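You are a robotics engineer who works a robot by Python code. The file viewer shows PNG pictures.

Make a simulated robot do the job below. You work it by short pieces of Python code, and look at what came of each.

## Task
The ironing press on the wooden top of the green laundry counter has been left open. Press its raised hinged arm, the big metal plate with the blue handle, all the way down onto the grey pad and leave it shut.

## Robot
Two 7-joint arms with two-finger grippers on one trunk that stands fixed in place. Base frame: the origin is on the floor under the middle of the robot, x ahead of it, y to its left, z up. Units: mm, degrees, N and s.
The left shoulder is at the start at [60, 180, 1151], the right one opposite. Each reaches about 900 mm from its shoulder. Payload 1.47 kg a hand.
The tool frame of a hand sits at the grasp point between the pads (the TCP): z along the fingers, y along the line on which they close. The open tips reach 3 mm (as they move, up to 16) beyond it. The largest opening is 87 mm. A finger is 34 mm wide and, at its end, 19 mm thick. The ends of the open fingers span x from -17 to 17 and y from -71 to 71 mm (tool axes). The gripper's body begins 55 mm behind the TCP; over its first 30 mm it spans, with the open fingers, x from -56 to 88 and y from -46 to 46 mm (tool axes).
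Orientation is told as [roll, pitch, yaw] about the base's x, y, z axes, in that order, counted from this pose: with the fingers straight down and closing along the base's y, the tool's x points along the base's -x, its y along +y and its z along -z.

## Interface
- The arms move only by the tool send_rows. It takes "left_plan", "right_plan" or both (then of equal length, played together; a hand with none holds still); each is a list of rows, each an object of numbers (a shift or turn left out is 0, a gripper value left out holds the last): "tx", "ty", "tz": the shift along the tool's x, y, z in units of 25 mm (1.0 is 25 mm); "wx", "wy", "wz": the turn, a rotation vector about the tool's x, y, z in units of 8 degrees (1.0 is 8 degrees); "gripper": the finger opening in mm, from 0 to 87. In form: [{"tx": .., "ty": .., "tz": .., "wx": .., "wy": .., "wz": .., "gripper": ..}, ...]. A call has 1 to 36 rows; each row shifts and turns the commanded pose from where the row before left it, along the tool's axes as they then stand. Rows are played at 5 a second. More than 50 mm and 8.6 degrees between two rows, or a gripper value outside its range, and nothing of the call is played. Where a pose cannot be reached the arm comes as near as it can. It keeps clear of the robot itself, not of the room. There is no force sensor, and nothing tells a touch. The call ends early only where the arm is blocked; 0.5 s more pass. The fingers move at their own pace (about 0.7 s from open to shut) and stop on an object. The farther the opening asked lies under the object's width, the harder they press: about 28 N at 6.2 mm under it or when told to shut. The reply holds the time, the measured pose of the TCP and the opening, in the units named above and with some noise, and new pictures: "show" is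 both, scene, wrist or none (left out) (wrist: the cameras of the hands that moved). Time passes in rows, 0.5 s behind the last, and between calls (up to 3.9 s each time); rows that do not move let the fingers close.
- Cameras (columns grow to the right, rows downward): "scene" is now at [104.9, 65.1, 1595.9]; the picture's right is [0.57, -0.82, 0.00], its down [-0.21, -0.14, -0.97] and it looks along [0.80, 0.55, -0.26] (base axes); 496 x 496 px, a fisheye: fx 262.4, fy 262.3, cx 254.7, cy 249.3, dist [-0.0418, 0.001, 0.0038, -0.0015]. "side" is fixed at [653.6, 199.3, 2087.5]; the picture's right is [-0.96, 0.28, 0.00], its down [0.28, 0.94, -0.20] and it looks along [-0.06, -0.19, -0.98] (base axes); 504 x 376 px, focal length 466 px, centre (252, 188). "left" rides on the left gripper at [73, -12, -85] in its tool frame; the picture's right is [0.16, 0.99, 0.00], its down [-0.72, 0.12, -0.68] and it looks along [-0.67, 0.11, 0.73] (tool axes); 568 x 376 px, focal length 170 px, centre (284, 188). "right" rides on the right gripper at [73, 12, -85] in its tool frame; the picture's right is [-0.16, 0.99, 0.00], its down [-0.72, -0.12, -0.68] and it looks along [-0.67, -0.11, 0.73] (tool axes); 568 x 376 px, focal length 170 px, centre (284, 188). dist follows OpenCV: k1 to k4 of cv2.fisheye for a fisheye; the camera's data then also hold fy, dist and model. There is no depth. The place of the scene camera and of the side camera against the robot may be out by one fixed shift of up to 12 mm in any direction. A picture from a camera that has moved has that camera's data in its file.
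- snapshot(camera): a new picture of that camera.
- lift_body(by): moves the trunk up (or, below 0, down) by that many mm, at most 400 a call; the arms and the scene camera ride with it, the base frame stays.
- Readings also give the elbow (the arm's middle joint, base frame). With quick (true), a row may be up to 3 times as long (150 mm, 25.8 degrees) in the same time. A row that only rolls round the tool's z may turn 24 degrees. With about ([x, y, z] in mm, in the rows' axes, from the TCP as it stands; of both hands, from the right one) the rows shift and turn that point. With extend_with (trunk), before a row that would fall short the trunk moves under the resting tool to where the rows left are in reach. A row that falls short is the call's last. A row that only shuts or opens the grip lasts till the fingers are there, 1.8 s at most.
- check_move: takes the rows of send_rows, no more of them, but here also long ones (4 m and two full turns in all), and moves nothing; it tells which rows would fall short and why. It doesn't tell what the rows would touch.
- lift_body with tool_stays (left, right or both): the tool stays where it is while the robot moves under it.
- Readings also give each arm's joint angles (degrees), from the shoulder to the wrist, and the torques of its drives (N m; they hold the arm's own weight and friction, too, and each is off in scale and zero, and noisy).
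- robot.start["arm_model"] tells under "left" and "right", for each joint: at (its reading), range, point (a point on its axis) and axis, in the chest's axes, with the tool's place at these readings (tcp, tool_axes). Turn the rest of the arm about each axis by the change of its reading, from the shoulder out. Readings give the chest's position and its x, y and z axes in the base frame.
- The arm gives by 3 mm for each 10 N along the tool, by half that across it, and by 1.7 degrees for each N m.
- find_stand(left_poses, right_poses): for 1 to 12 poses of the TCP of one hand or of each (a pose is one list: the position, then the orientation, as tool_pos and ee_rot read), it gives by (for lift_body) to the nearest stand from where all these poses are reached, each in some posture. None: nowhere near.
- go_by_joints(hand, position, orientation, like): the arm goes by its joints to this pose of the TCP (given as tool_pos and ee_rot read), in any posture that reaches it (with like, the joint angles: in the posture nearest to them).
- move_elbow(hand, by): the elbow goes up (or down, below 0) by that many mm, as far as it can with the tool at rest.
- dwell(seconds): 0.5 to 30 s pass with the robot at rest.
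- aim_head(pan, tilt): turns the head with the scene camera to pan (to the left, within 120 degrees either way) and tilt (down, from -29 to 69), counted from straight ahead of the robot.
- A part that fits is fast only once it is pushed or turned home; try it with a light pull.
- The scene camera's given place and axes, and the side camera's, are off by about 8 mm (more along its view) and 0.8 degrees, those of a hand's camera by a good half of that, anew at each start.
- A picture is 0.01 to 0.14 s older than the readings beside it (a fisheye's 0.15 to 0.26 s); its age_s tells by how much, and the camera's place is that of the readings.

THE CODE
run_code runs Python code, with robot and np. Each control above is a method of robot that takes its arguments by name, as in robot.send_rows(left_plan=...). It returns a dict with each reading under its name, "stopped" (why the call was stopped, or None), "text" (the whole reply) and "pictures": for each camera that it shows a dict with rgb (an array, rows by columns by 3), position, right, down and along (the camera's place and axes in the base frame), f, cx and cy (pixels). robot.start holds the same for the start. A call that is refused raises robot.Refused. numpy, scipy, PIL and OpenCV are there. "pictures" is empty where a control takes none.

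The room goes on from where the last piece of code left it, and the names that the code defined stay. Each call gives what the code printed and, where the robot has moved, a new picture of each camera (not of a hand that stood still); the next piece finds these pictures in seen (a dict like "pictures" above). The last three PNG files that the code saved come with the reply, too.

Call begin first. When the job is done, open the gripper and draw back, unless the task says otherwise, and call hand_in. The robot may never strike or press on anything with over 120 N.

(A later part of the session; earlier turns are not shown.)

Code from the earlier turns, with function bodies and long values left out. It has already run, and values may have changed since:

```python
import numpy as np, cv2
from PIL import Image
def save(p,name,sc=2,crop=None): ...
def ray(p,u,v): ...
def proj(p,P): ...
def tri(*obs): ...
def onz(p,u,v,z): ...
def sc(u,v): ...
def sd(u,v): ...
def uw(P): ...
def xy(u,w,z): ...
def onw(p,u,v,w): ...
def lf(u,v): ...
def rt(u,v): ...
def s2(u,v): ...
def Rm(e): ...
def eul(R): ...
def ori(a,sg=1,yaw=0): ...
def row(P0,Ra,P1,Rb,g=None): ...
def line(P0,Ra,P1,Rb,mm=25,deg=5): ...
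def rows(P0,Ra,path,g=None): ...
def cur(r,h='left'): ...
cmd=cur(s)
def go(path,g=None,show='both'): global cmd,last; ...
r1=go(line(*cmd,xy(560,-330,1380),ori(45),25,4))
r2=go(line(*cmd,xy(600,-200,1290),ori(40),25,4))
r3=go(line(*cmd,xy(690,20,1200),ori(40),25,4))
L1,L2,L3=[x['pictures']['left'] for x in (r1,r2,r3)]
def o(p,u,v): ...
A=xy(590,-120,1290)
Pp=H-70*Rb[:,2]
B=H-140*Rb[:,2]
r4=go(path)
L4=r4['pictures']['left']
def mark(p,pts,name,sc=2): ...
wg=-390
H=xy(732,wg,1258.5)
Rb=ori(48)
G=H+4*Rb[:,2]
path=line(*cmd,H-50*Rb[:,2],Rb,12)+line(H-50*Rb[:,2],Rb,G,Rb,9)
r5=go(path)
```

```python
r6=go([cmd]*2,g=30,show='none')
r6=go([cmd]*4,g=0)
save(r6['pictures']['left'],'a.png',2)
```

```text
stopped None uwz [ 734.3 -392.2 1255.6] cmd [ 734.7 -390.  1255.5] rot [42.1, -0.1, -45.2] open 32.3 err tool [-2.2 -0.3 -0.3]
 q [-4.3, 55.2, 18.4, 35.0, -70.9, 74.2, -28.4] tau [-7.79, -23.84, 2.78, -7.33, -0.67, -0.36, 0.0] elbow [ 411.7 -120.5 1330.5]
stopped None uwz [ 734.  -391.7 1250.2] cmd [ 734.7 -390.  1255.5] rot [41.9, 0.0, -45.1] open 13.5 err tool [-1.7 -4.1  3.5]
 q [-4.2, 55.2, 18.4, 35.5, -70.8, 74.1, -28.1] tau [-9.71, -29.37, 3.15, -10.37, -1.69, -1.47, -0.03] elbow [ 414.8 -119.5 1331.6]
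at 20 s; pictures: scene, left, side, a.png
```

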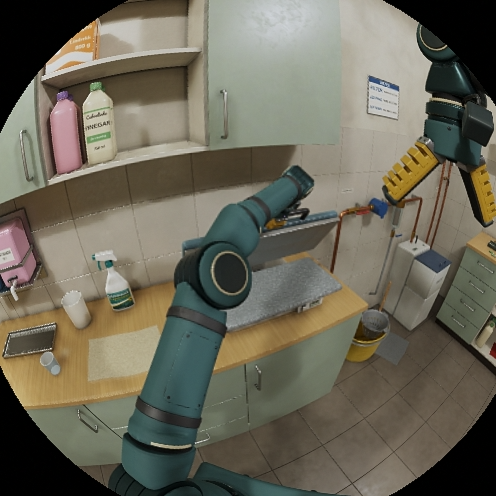

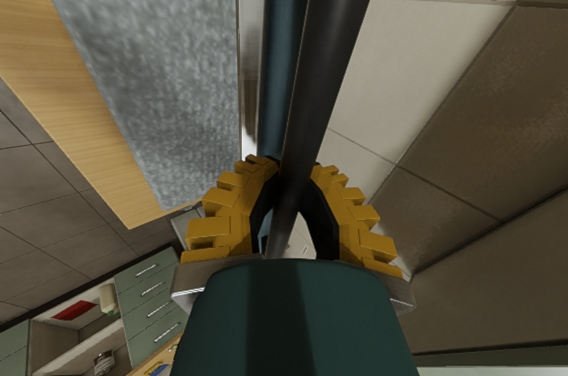

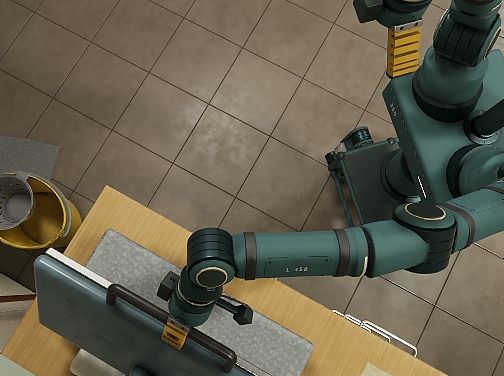

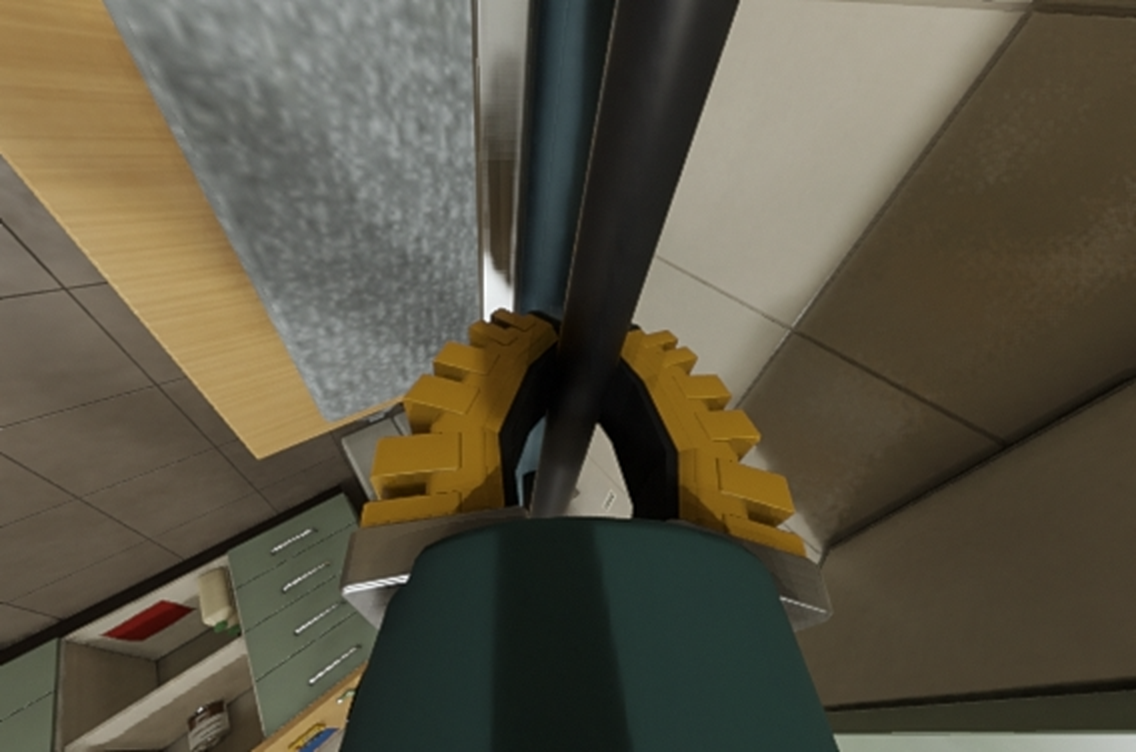

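```python
hg=np.array([958.,1002.]);rad=335.;t0=48.2
def tilt(t): return 48-(t0-t)*26/55
def arc(t,rad_=None):
    q=rad if rad_ is None else rad_
    return (xy(hg[0]-q*np.cos(np.radians(t)),wg,hg[1]+q*np.sin(np.radians(t))),ori(tilt(t)))
log=[]
def rep(r,t):
    P,R=cur(r);e=uw(P)-uw(cmd[0]);a=np.radians(t)
    print(' t',t,'radial err',round(-e[0]*np.cos(a)+e[2]*np.sin(a),1),'tang err(up)',round(e[0]*np.sin(a)+e[2]*np.cos(a),1));log.append((t,r))
print(robot.check_move(left_plan=rows(*cmd,[arc(t) for t in np.linspace(47,-9,29)]))['text'])
r7=go([arc(t) for t in np.linspace(47.5,42,6)],show='none');rep(r7,42)
r7=go([arc(t) for t in np.linspace(41,36,6)]);rep(r7,36)
```

```text
every row is in reach
stopped None uwz [ 713.3 -391.  1222.5] cmd [ 709.  -390.  1226.2] rot [44.7, 0.0, -44.9] open 4.0 err tool [-1.   0.5  5.6]
 q [-2.5, 49.7, 18.5, 52.9, -76.4, 69.6, -15.1] tau [-10.38, -26.98, 5.47, -7.97, -0.6, 0.18, 0.0] elbow [ 411.5  -91.5 1356.4]
 t 42 radial err -5.7 tang err(up) 0.1
stopped None uwz [ 689.9 -391.  1196. ] cmd [ 687.  -390.  1198.9] rot [47.4, -0.1, -44.8] open 3.1 err tool [-1.  -0.2  4.1]
 q [-3.4, 47.0, 16.0, 64.4, -80.5, 66.3, -4.6] tau [-10.53, -24.63, 5.85, -8.23, -0.57, 0.4, 0.0] elbow [ 408.8  -82.6 1368.2]
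 t 36 radial err -4.1 tang err(up) -0.6
at 23 s; pictures: scene, left, side
```

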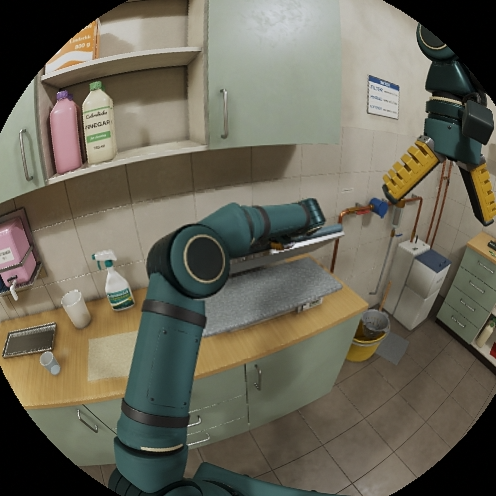

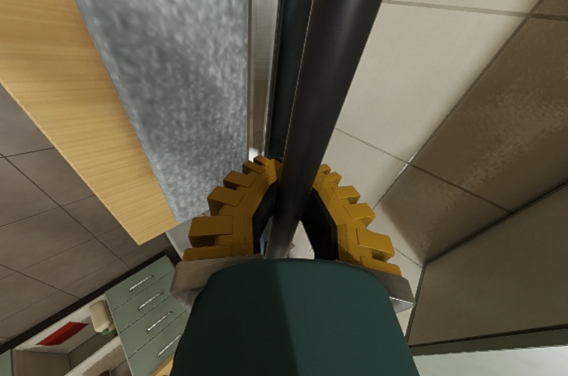

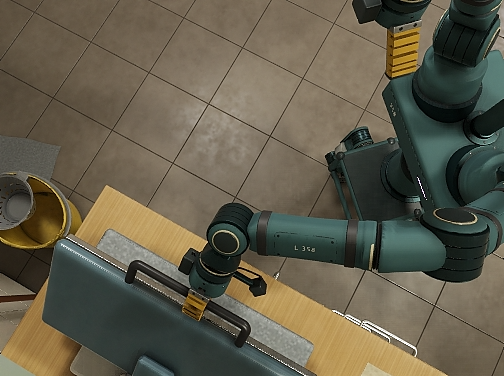

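```python
rad=332
r8=go([arc(t) for t in np.linspace(35,26,8)],show='none');rep(r8,26)
r8=go([arc(t) for t in np.linspace(25,15,9)]);rep(r8,15)
```

```text
stopped None uwz [ 660.6 -389.6 1147.8] cmd [ 659.6 -390.  1147.5] rot [52.3, 0.2, -45.0] open 0.0 err tool [0.4 0.8 0.6]
 q [-4.5, 46.6, 13.5, 77.0, -90.1, 64.3, 11.0] tau [-7.67, -22.61, 4.54, -6.92, -0.42, 0.54, -0.09] elbow [ 408.1  -87.4 1371.9]
 t 26 radial err -0.8 tang err(up) 0.7
stopped None uwz [ 637.7 -390.5 1087.9] cmd [ 637.3 -390.  1087.9] rot [57.7, -0.1, -45.3] open 0.0 err tool [-0.5  0.2  0.4]
 q [-7.1, 49.8, 8.9, 85.4, -100.1, 64.2, 26.9] tau [-7.93, -20.45, 4.44, -6.59, -0.52, 0.37, -0.01] elbow [ 402.1 -102.5 1358.7]
 t 15 radial err -0.4 tang err(up) 0.1
at 27 s; pictures: scene, left, side
```

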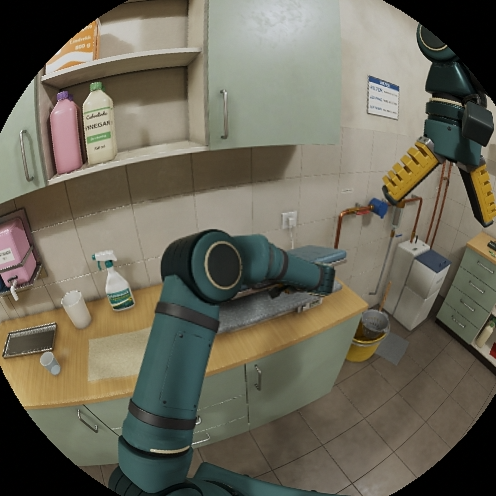

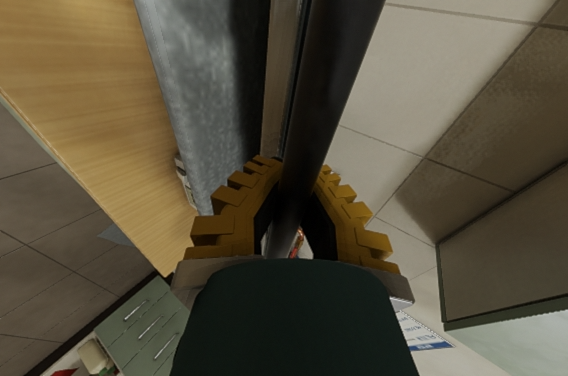

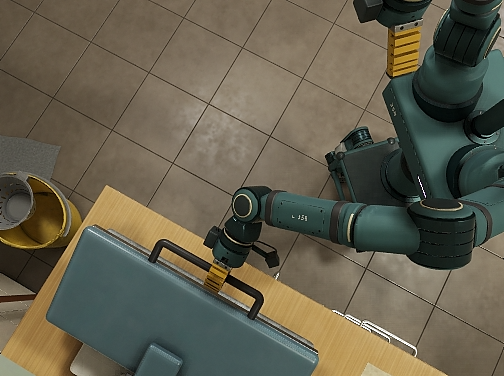

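```python
rad=334
r9=go([arc(t) for t in np.linspace(14,6,8)],show='none');rep(r9,6)
r9=go([arc(t) for t in np.linspace(5,-1,8)]);rep(r9,-1)
save(r9['pictures']['left'],'a.png',2)
save(r9['pictures']['side'],'b.png',3,(0,150,380,376))
```

```text
stopped None uwz [ 626.8 -389.6 1036.4] cmd [ 625.8 -390.  1036.9] rot [61.7, 0.2, -44.9] open 0.0 err tool [ 0.4 -0.   1.1]
 q [-8.5, 55.2, 5.6, 87.8, -106.8, 66.1, 37.3] tau [-8.73, -20.34, 4.87, -5.86, -0.63, 0.18, -0.03] elbow [ 402.7 -131.5 1334.7]
 t 6 radial err -1.0 tang err(up) -0.4
stopped None uwz [ 624.  -390.9  996. ] cmd [ 624.1 -390.   996.2] rot [65.0, -0.2, -45.2] open 0.0 err tool [-0.9 -0.2 -0. ]
 q [-8.2, 60.2, 4.1, 87.9, -112.7, 68.1, 44.4] tau [-7.23, -21.23, 3.3, -5.29, -0.67, 0.61, 0.04] elbow [ 403.8 -146.2 1308.9]
 t -1 radial err 0.1 tang err(up) -0.2
Traceback (most recent call last):
  File "code14", line 6, in <module>
    save(r9['pictures']['side'],'b.png',3,(0,150,380,376))
         ~~~~~~~~~~~~~~^^^^^^^^
KeyError: 'side'
at 31 s; pictures: scene, left, side, a.png
```

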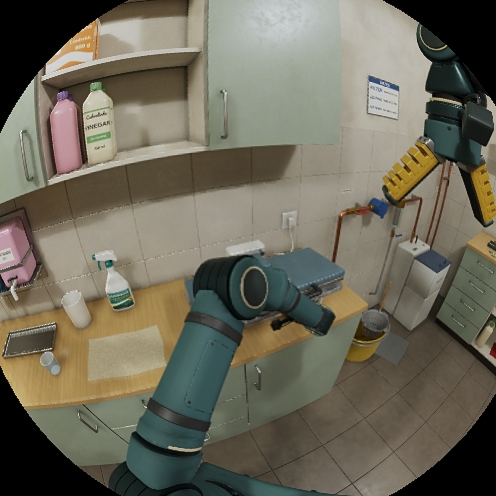

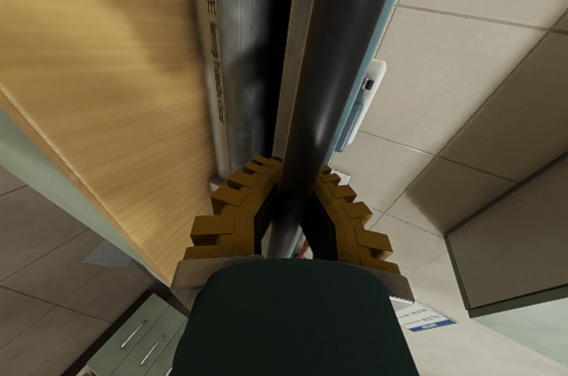

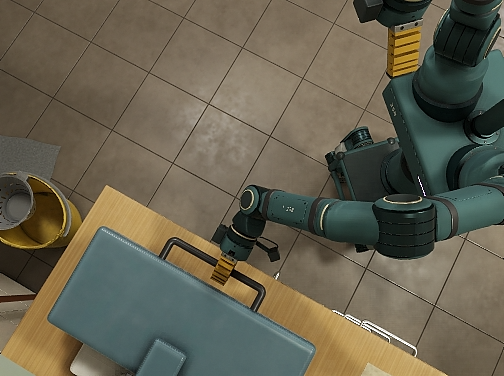

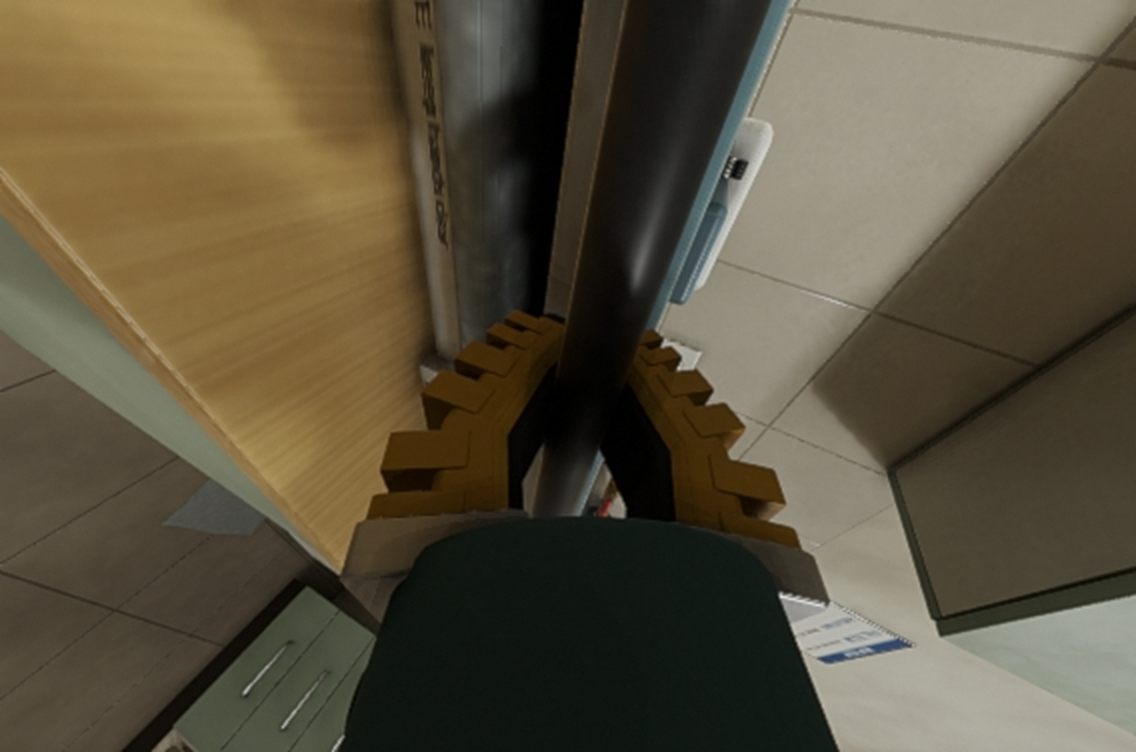

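```python
def terr(r,t):
    e=uw(cur(r)[0])-uw(cmd[0]);a=np.radians(t);return e[0]*np.sin(a)+e[2]*np.cos(a)
for t in (-2.5,-4,-5,-6,-7,-8,-9):
    r10=go([arc(t+.5),arc(t)],show='wrist');rep(r10,t)
    if terr(r10,t)>2.5 or r10['stopped']:break
save(r10['pictures']['left'],'a.png',2)
```

```text
stopped None uwz [ 625.2 -391.5  986.3] cmd [ 624.3 -390.   987.4] rot [66.0, -0.1, -45.2] open 0.0 err tool [-1.4 -0.7  1.3]
 q [-8.3, 61.5, 3.4, 87.6, -113.9, 68.7, 46.0] tau [-7.45, -24.88, 2.39, -6.45, -0.85, 1.56, 0.05] elbow [ 405.3 -149.6 1300. ]
 t -2.5 radial err -0.9 tang err(up) -1.1
stopped None uwz [ 625.6 -390.8  978.6] cmd [ 624.8 -390.   978.7] rot [66.7, -0.3, -45.1] open 0.0 err tool [-0.8  0.2  0.7]
 q [-8.4, 62.7, 2.8, 87.2, -114.8, 69.1, 47.4] tau [-8.25, -26.18, 2.93, -8.23, -1.36, 1.67, 0.06] elbow [ 405.4 -157.9 1295.1]
 t -4 radial err -0.8 tang err(up) -0.2
stopped None uwz [ 626.1 -390.6  971.5] cmd [ 625.3 -390.   972.9] rot [67.1, 0.0, -45.2] open 0.0 err tool [-0.6 -1.   1.3]
 q [-8.4, 63.6, 2.5, 86.8, -115.3, 69.3, 47.9] tau [-9.96, -25.59, 3.72, -8.04, -1.53, 1.43, 0.05] elbow [ 406.  -159.1 1290.2]
 t -5 radial err -0.7 tang err(up) -1.5
stopped None uwz [ 626.1 -391.   968.5] cmd [ 625.8 -390.   967.1] rot [67.5, -0.1, -45.2] open 0.0 err tool [-1.   1.4 -0.2]
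 q [-8.4, 64.3, 2.2, 86.4, -115.7, 69.4, 48.4] tau [-7.69, -21.47, 2.91, -5.13, -0.57, 0.72, 0.01] elbow [ 406.7 -156.7 1287. ]
 t -6 radial err -0.4 tang err(up) 1.4
stopped None uwz [ 625.9 -392.4  965.7] cmd [ 626.5 -390.   961.3] rot [67.9, -0.3, -45.2] open 0.0 err tool [-2.5  3.9 -2.2]
 q [-8.4, 64.7, 2.0, 86.3, -116.4, 69.6, 49.3] tau [-5.45, -15.67, 3.26, -1.23, 1.07, -0.5, 0.07] elbow [ 403.8 -163.  1282.7]
 t -7 radial err 0.1 tang err(up) 4.4
at 35 s; pictures: scene, left, side, a.png
```

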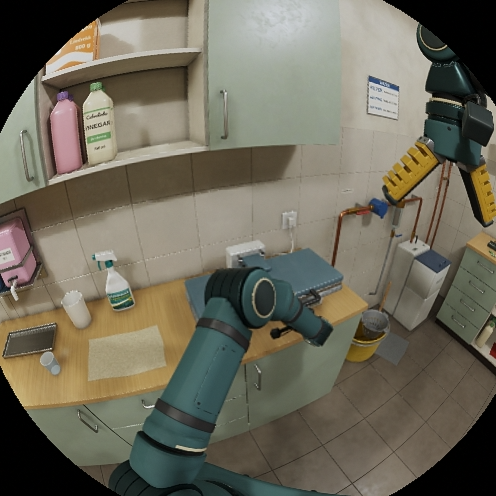

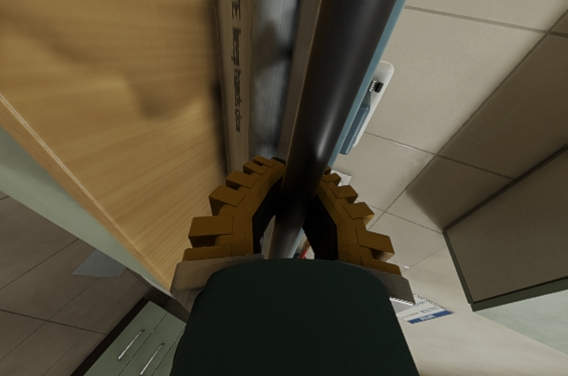

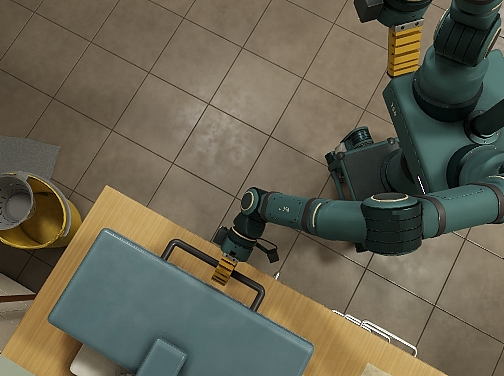

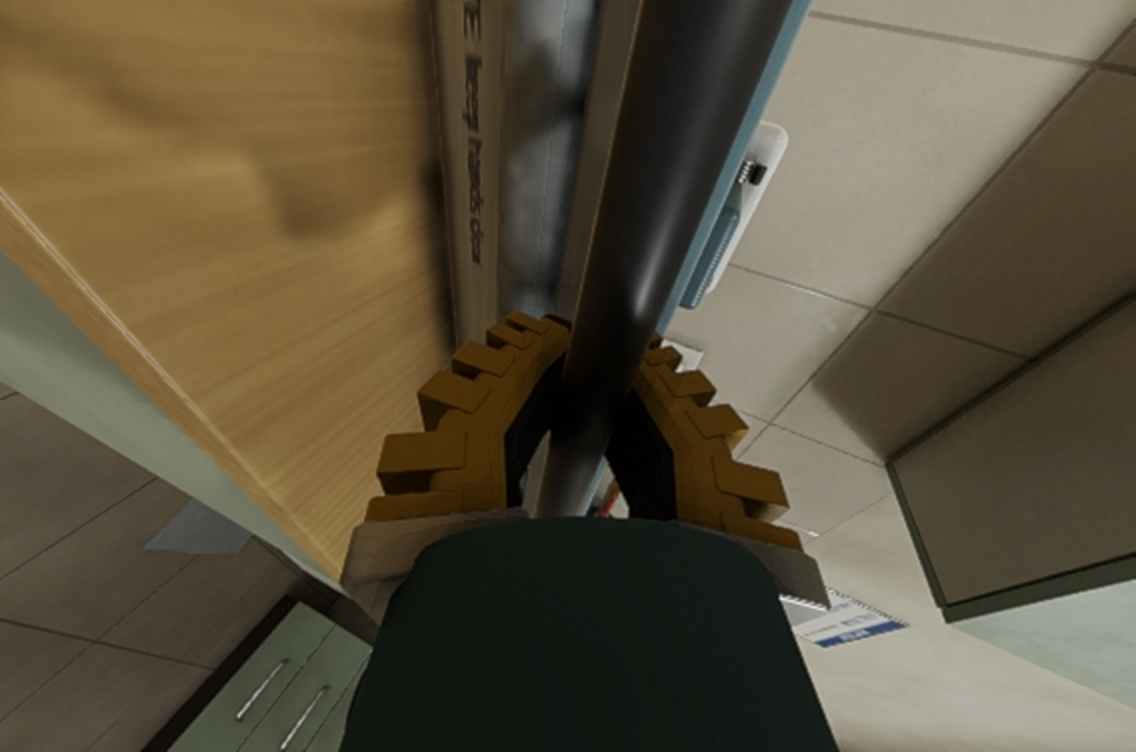

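```python
r11=go([arc(-7.4),arc(-7.8),arc(-7.8)],show='wrist');rep(r11,-7.8)
a=r10['pictures']['left']['rgb'];b=r11['pictures']['left']['rgb']
im=np.hstack([a[0:200,190:420],b[0:200,190:420]]).astype(float)
Image.fromarray((255*(im/255)**.6).astype('uint8')).resize((1380,600),Image.LANCZOS).save('a.png')
```

```text
stopped None uwz [ 628.3 -390.3  963.4] cmd [ 627.1 -390.   956.7] rot [68.3, -0.3, -45.3] open 0.9 err tool [-0.4  6.7 -1.3]
 q [-8.3, 65.2, 1.7, 85.8, -116.5, 69.6, 49.2] tau [-5.72, -12.44, 4.09, 0.25, 1.25, -1.27, -0.01] elbow [ 403.4 -162.1 1280.9]
 t -7.8 radial err -2.1 tang err(up) 6.5
at 36 s; pictures: scene, side, a.png
```

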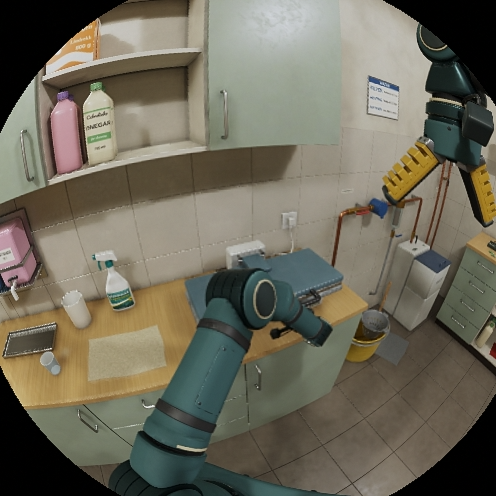

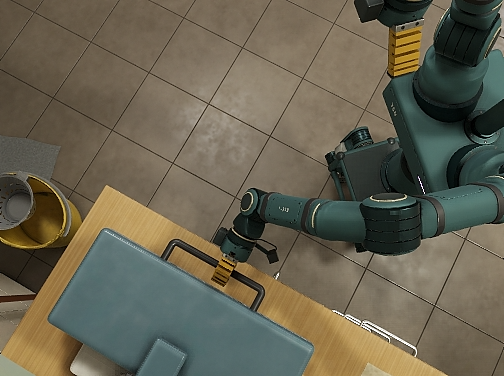

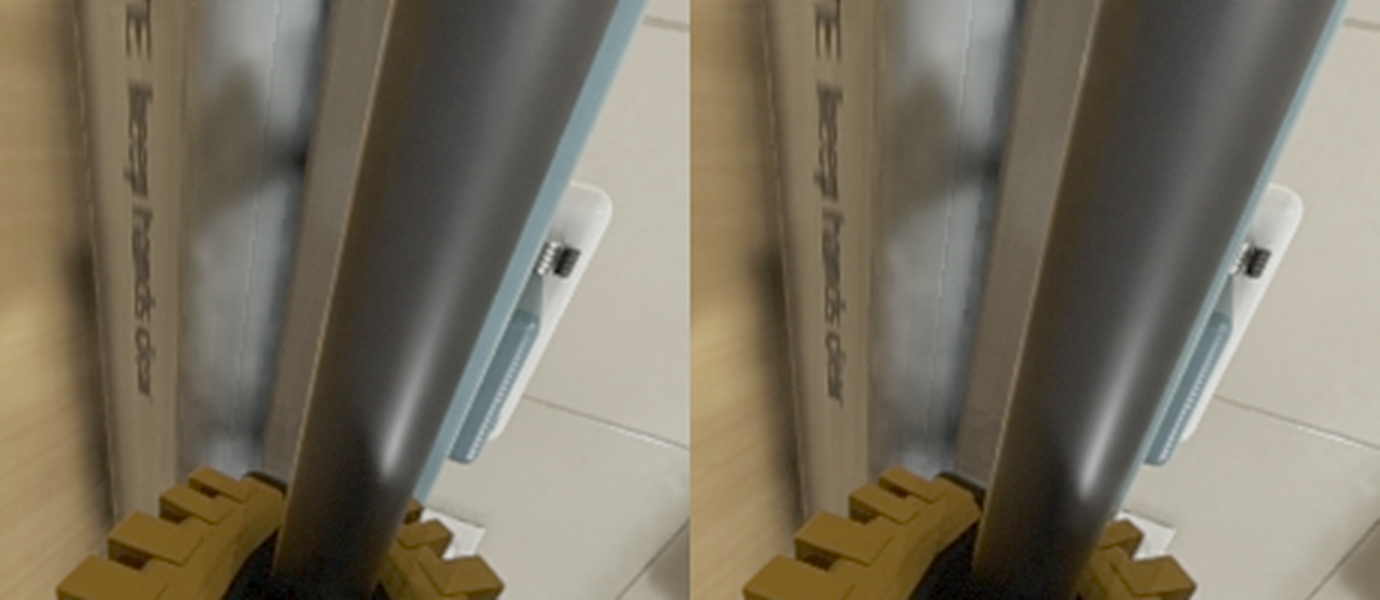

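```python
r12=go([arc(-7),arc(-6.1)],show='none')
r12=go([cmd]*2,g=30,show='none')
r12=go([cmd]*2,g=58,show='none')
print(r12['left_opening'])
if r12['left_opening']>45:
    P,R=cmd
    r13=go(line(P,R,P-100*R[:,2],R,12))
    save(r13['pictures']['left'],'a.png',2)
```

```text
stopped None uwz [ 626.1 -391.9  967.6] cmd [ 625.9 -390.   966.5] rot [67.7, 0.0, -45.1] open 0.0 err tool [-1.9  1.1 -0.2]
 q [-8.5, 64.4, 1.9, 86.3, -115.7, 69.3, 48.6] tau [-8.57, -21.27, 3.81, -4.65, -0.47, 0.75, 0.01] elbow [ 405.8 -160.9 1283.4]
stopped None uwz [ 626.2 -390.   966.9] cmd [ 625.9 -390.   966.5] rot [67.7, -0.1, -45.1] open 31.9 err tool [-0.   0.5  0.1]
 q [-8.6, 64.4, 1.9, 86.5, -115.7, 69.5, 48.7] tau [-7.08, -23.38, 2.74, -5.73, -0.74, 0.96, 0.02] elbow [ 405.8 -160.9 1283.4]
stopped None uwz [ 626.3 -390.   967.1] cmd [ 625.9 -390.   966.5] rot [67.7, 0.0, -45.1] open 59.9 err tool [0.  0.7 0.1]
 q [-8.6, 64.4, 1.9, 86.5, -115.7, 69.5, 48.7] tau [-7.35, -22.82, 2.98, -5.95, -0.65, 0.94, -0.01] elbow [ 406.2 -162.1 1281. ]
59.9
stopped None uwz [ 534.1 -391.  1004.8] cmd [ 533.4 -390.  1004.5] rot [67.7, -0.1, -45.1] open 59.9 err tool [-1.   0.5  0.5]
 q [-15.1, 58.9, 6.0, 98.4, -110.3, 78.5, 52.5] tau [-6.49, -20.71, 3.37, -5.65, -0.57, 1.0, -0.05] elbow [ 373.3 -159.7 1327.5]
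at 41 s; pictures: scene, left, side, a.png
```

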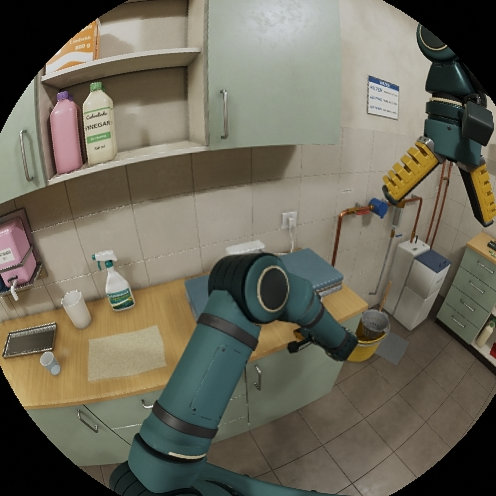

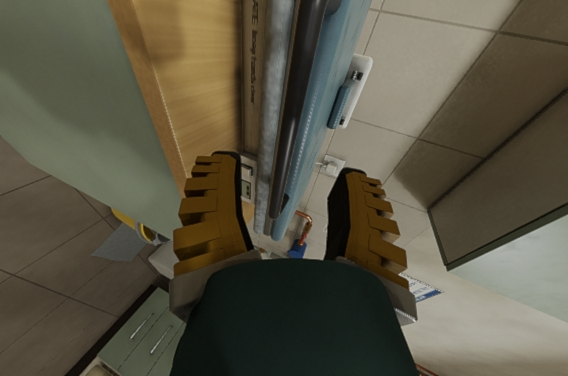

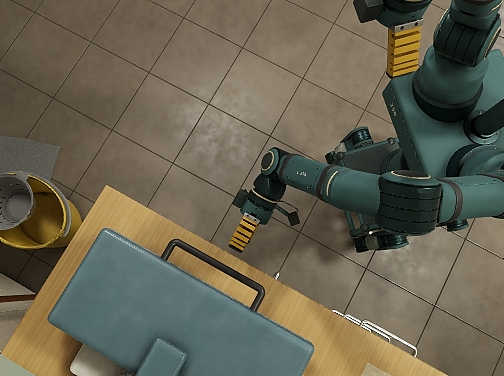

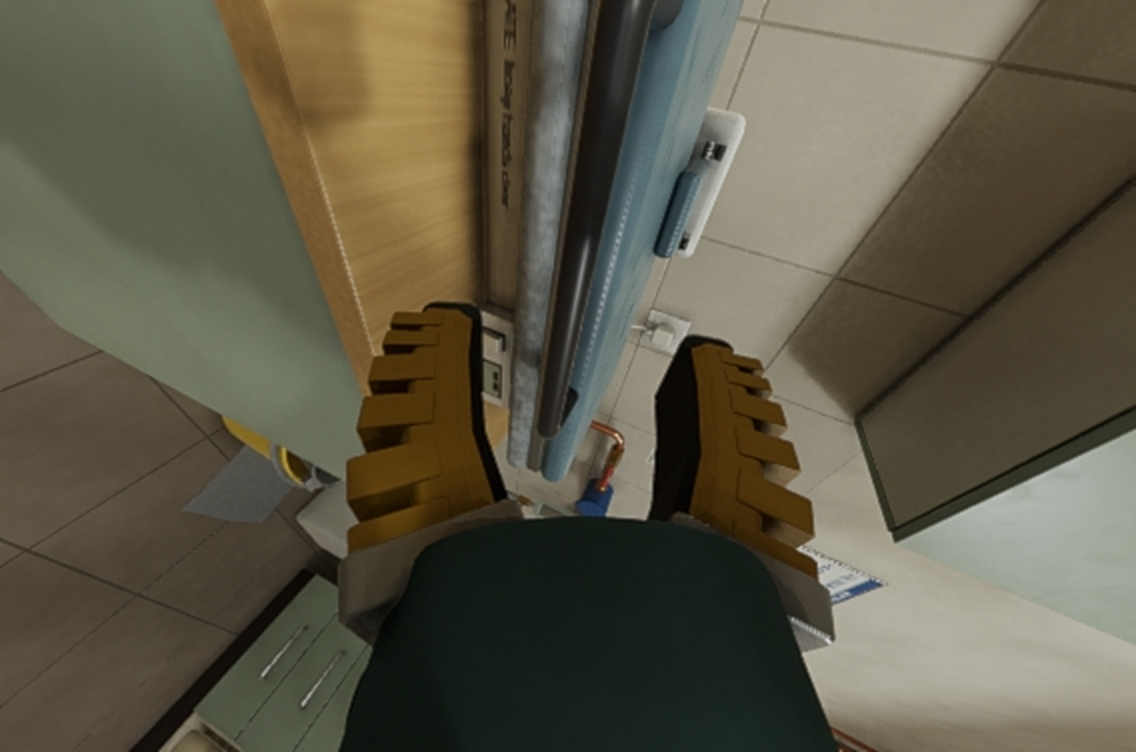

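```python
p1=line(*cmd,xy(545,-150,1010),ori(22),25,4)
p2=line(*p1[-1],xy(520,-60,1250),ori(45),25,4)
ck=robot.check_move(left_plan=rows(*cmd,p1+p2))['text'];print(ck)
if 'every row' in ck:
    r14=go(p1,g=87)
    save(r14['pictures']['left'],'a.png',2)
    r15=go(p2)
    robot.dwell(seconds=5)
    p=robot.snapshot(camera='scene')['pictures']['scene']
    save(p,'b.png',5,(170,215,380,365))
```

```text
every row is in reach
stopped None uwz [ 545.6 -150.6 1009.8] cmd [ 545. -150. 1010.] rot [67.6, -0.1, -45.2] open 86.6 err tool [-0.6  0.   0.6]
 q [-2.4, 38.4, -2.3, 139.2, -130.8, 79.6, 75.0] tau [-4.75, -14.76, 2.1, -2.36, -0.1, 1.17, -0.03] elbow [ 405.   -37.4 1399.2]
stopped None uwz [ 521.2  -60.5 1248.9] cmd [ 520.  -60. 1250.] rot [44.9, -0.2, -45.3] open 86.6 err tool [-0.4  0.1  1.6]
 q [-6.2, -14.9, 0.9, 132.7, -71.9, 53.4, -2.1] tau [-1.75, -3.74, 3.68, -8.75, -0.57, 0.08, 0.0] elbow [ 219.6  217.9 1489.9]
at 51 s; pictures: scene, left, side, a.png, b.png
```

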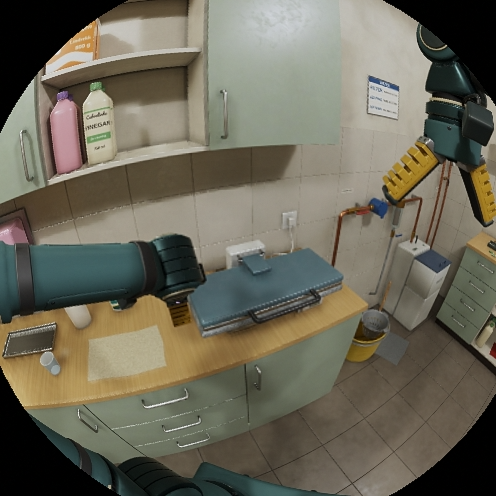

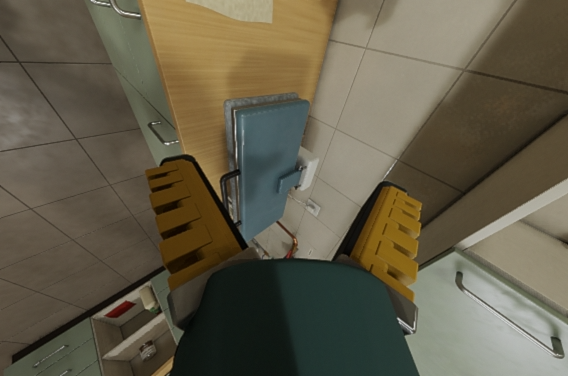

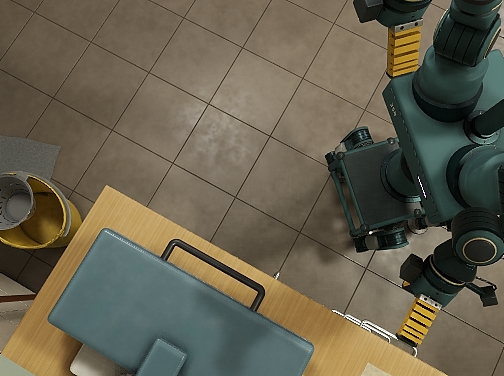

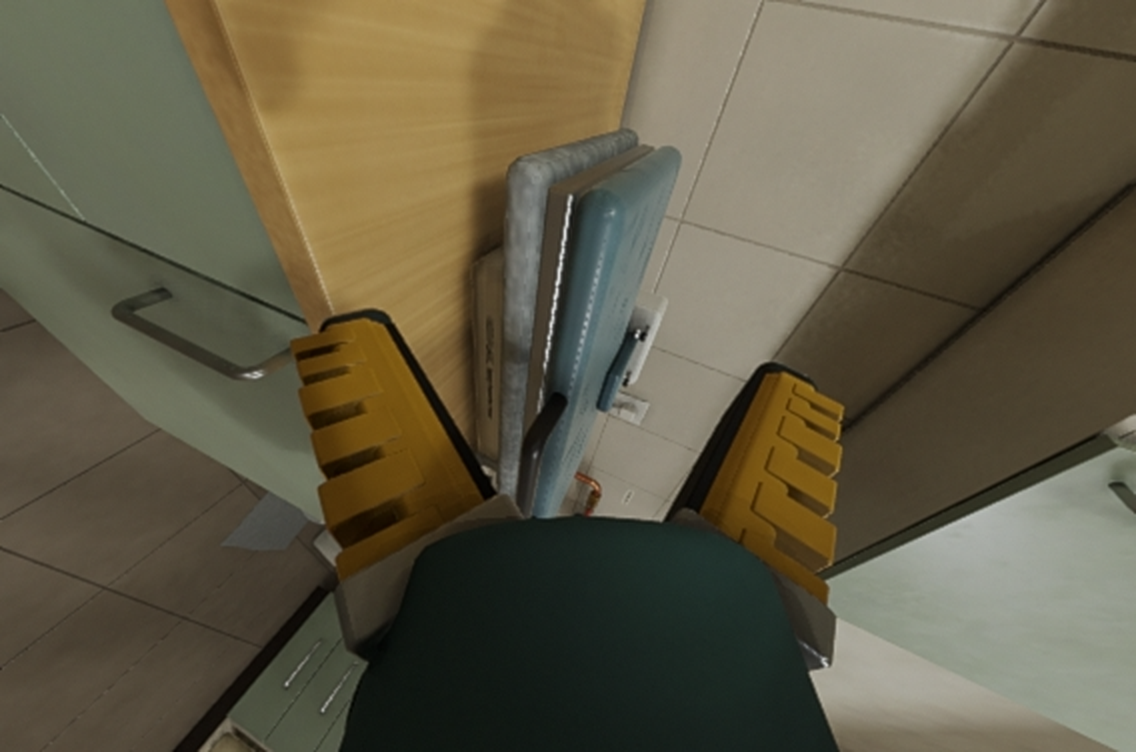

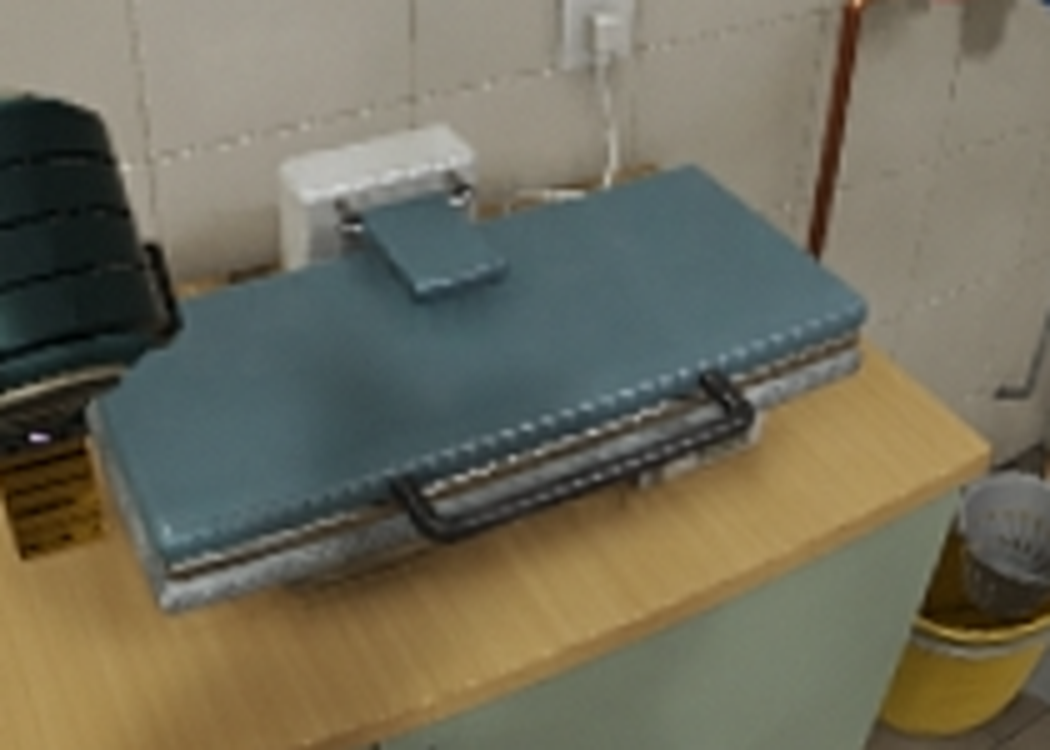

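Request:
hand_in()

```text
Handed in.
```

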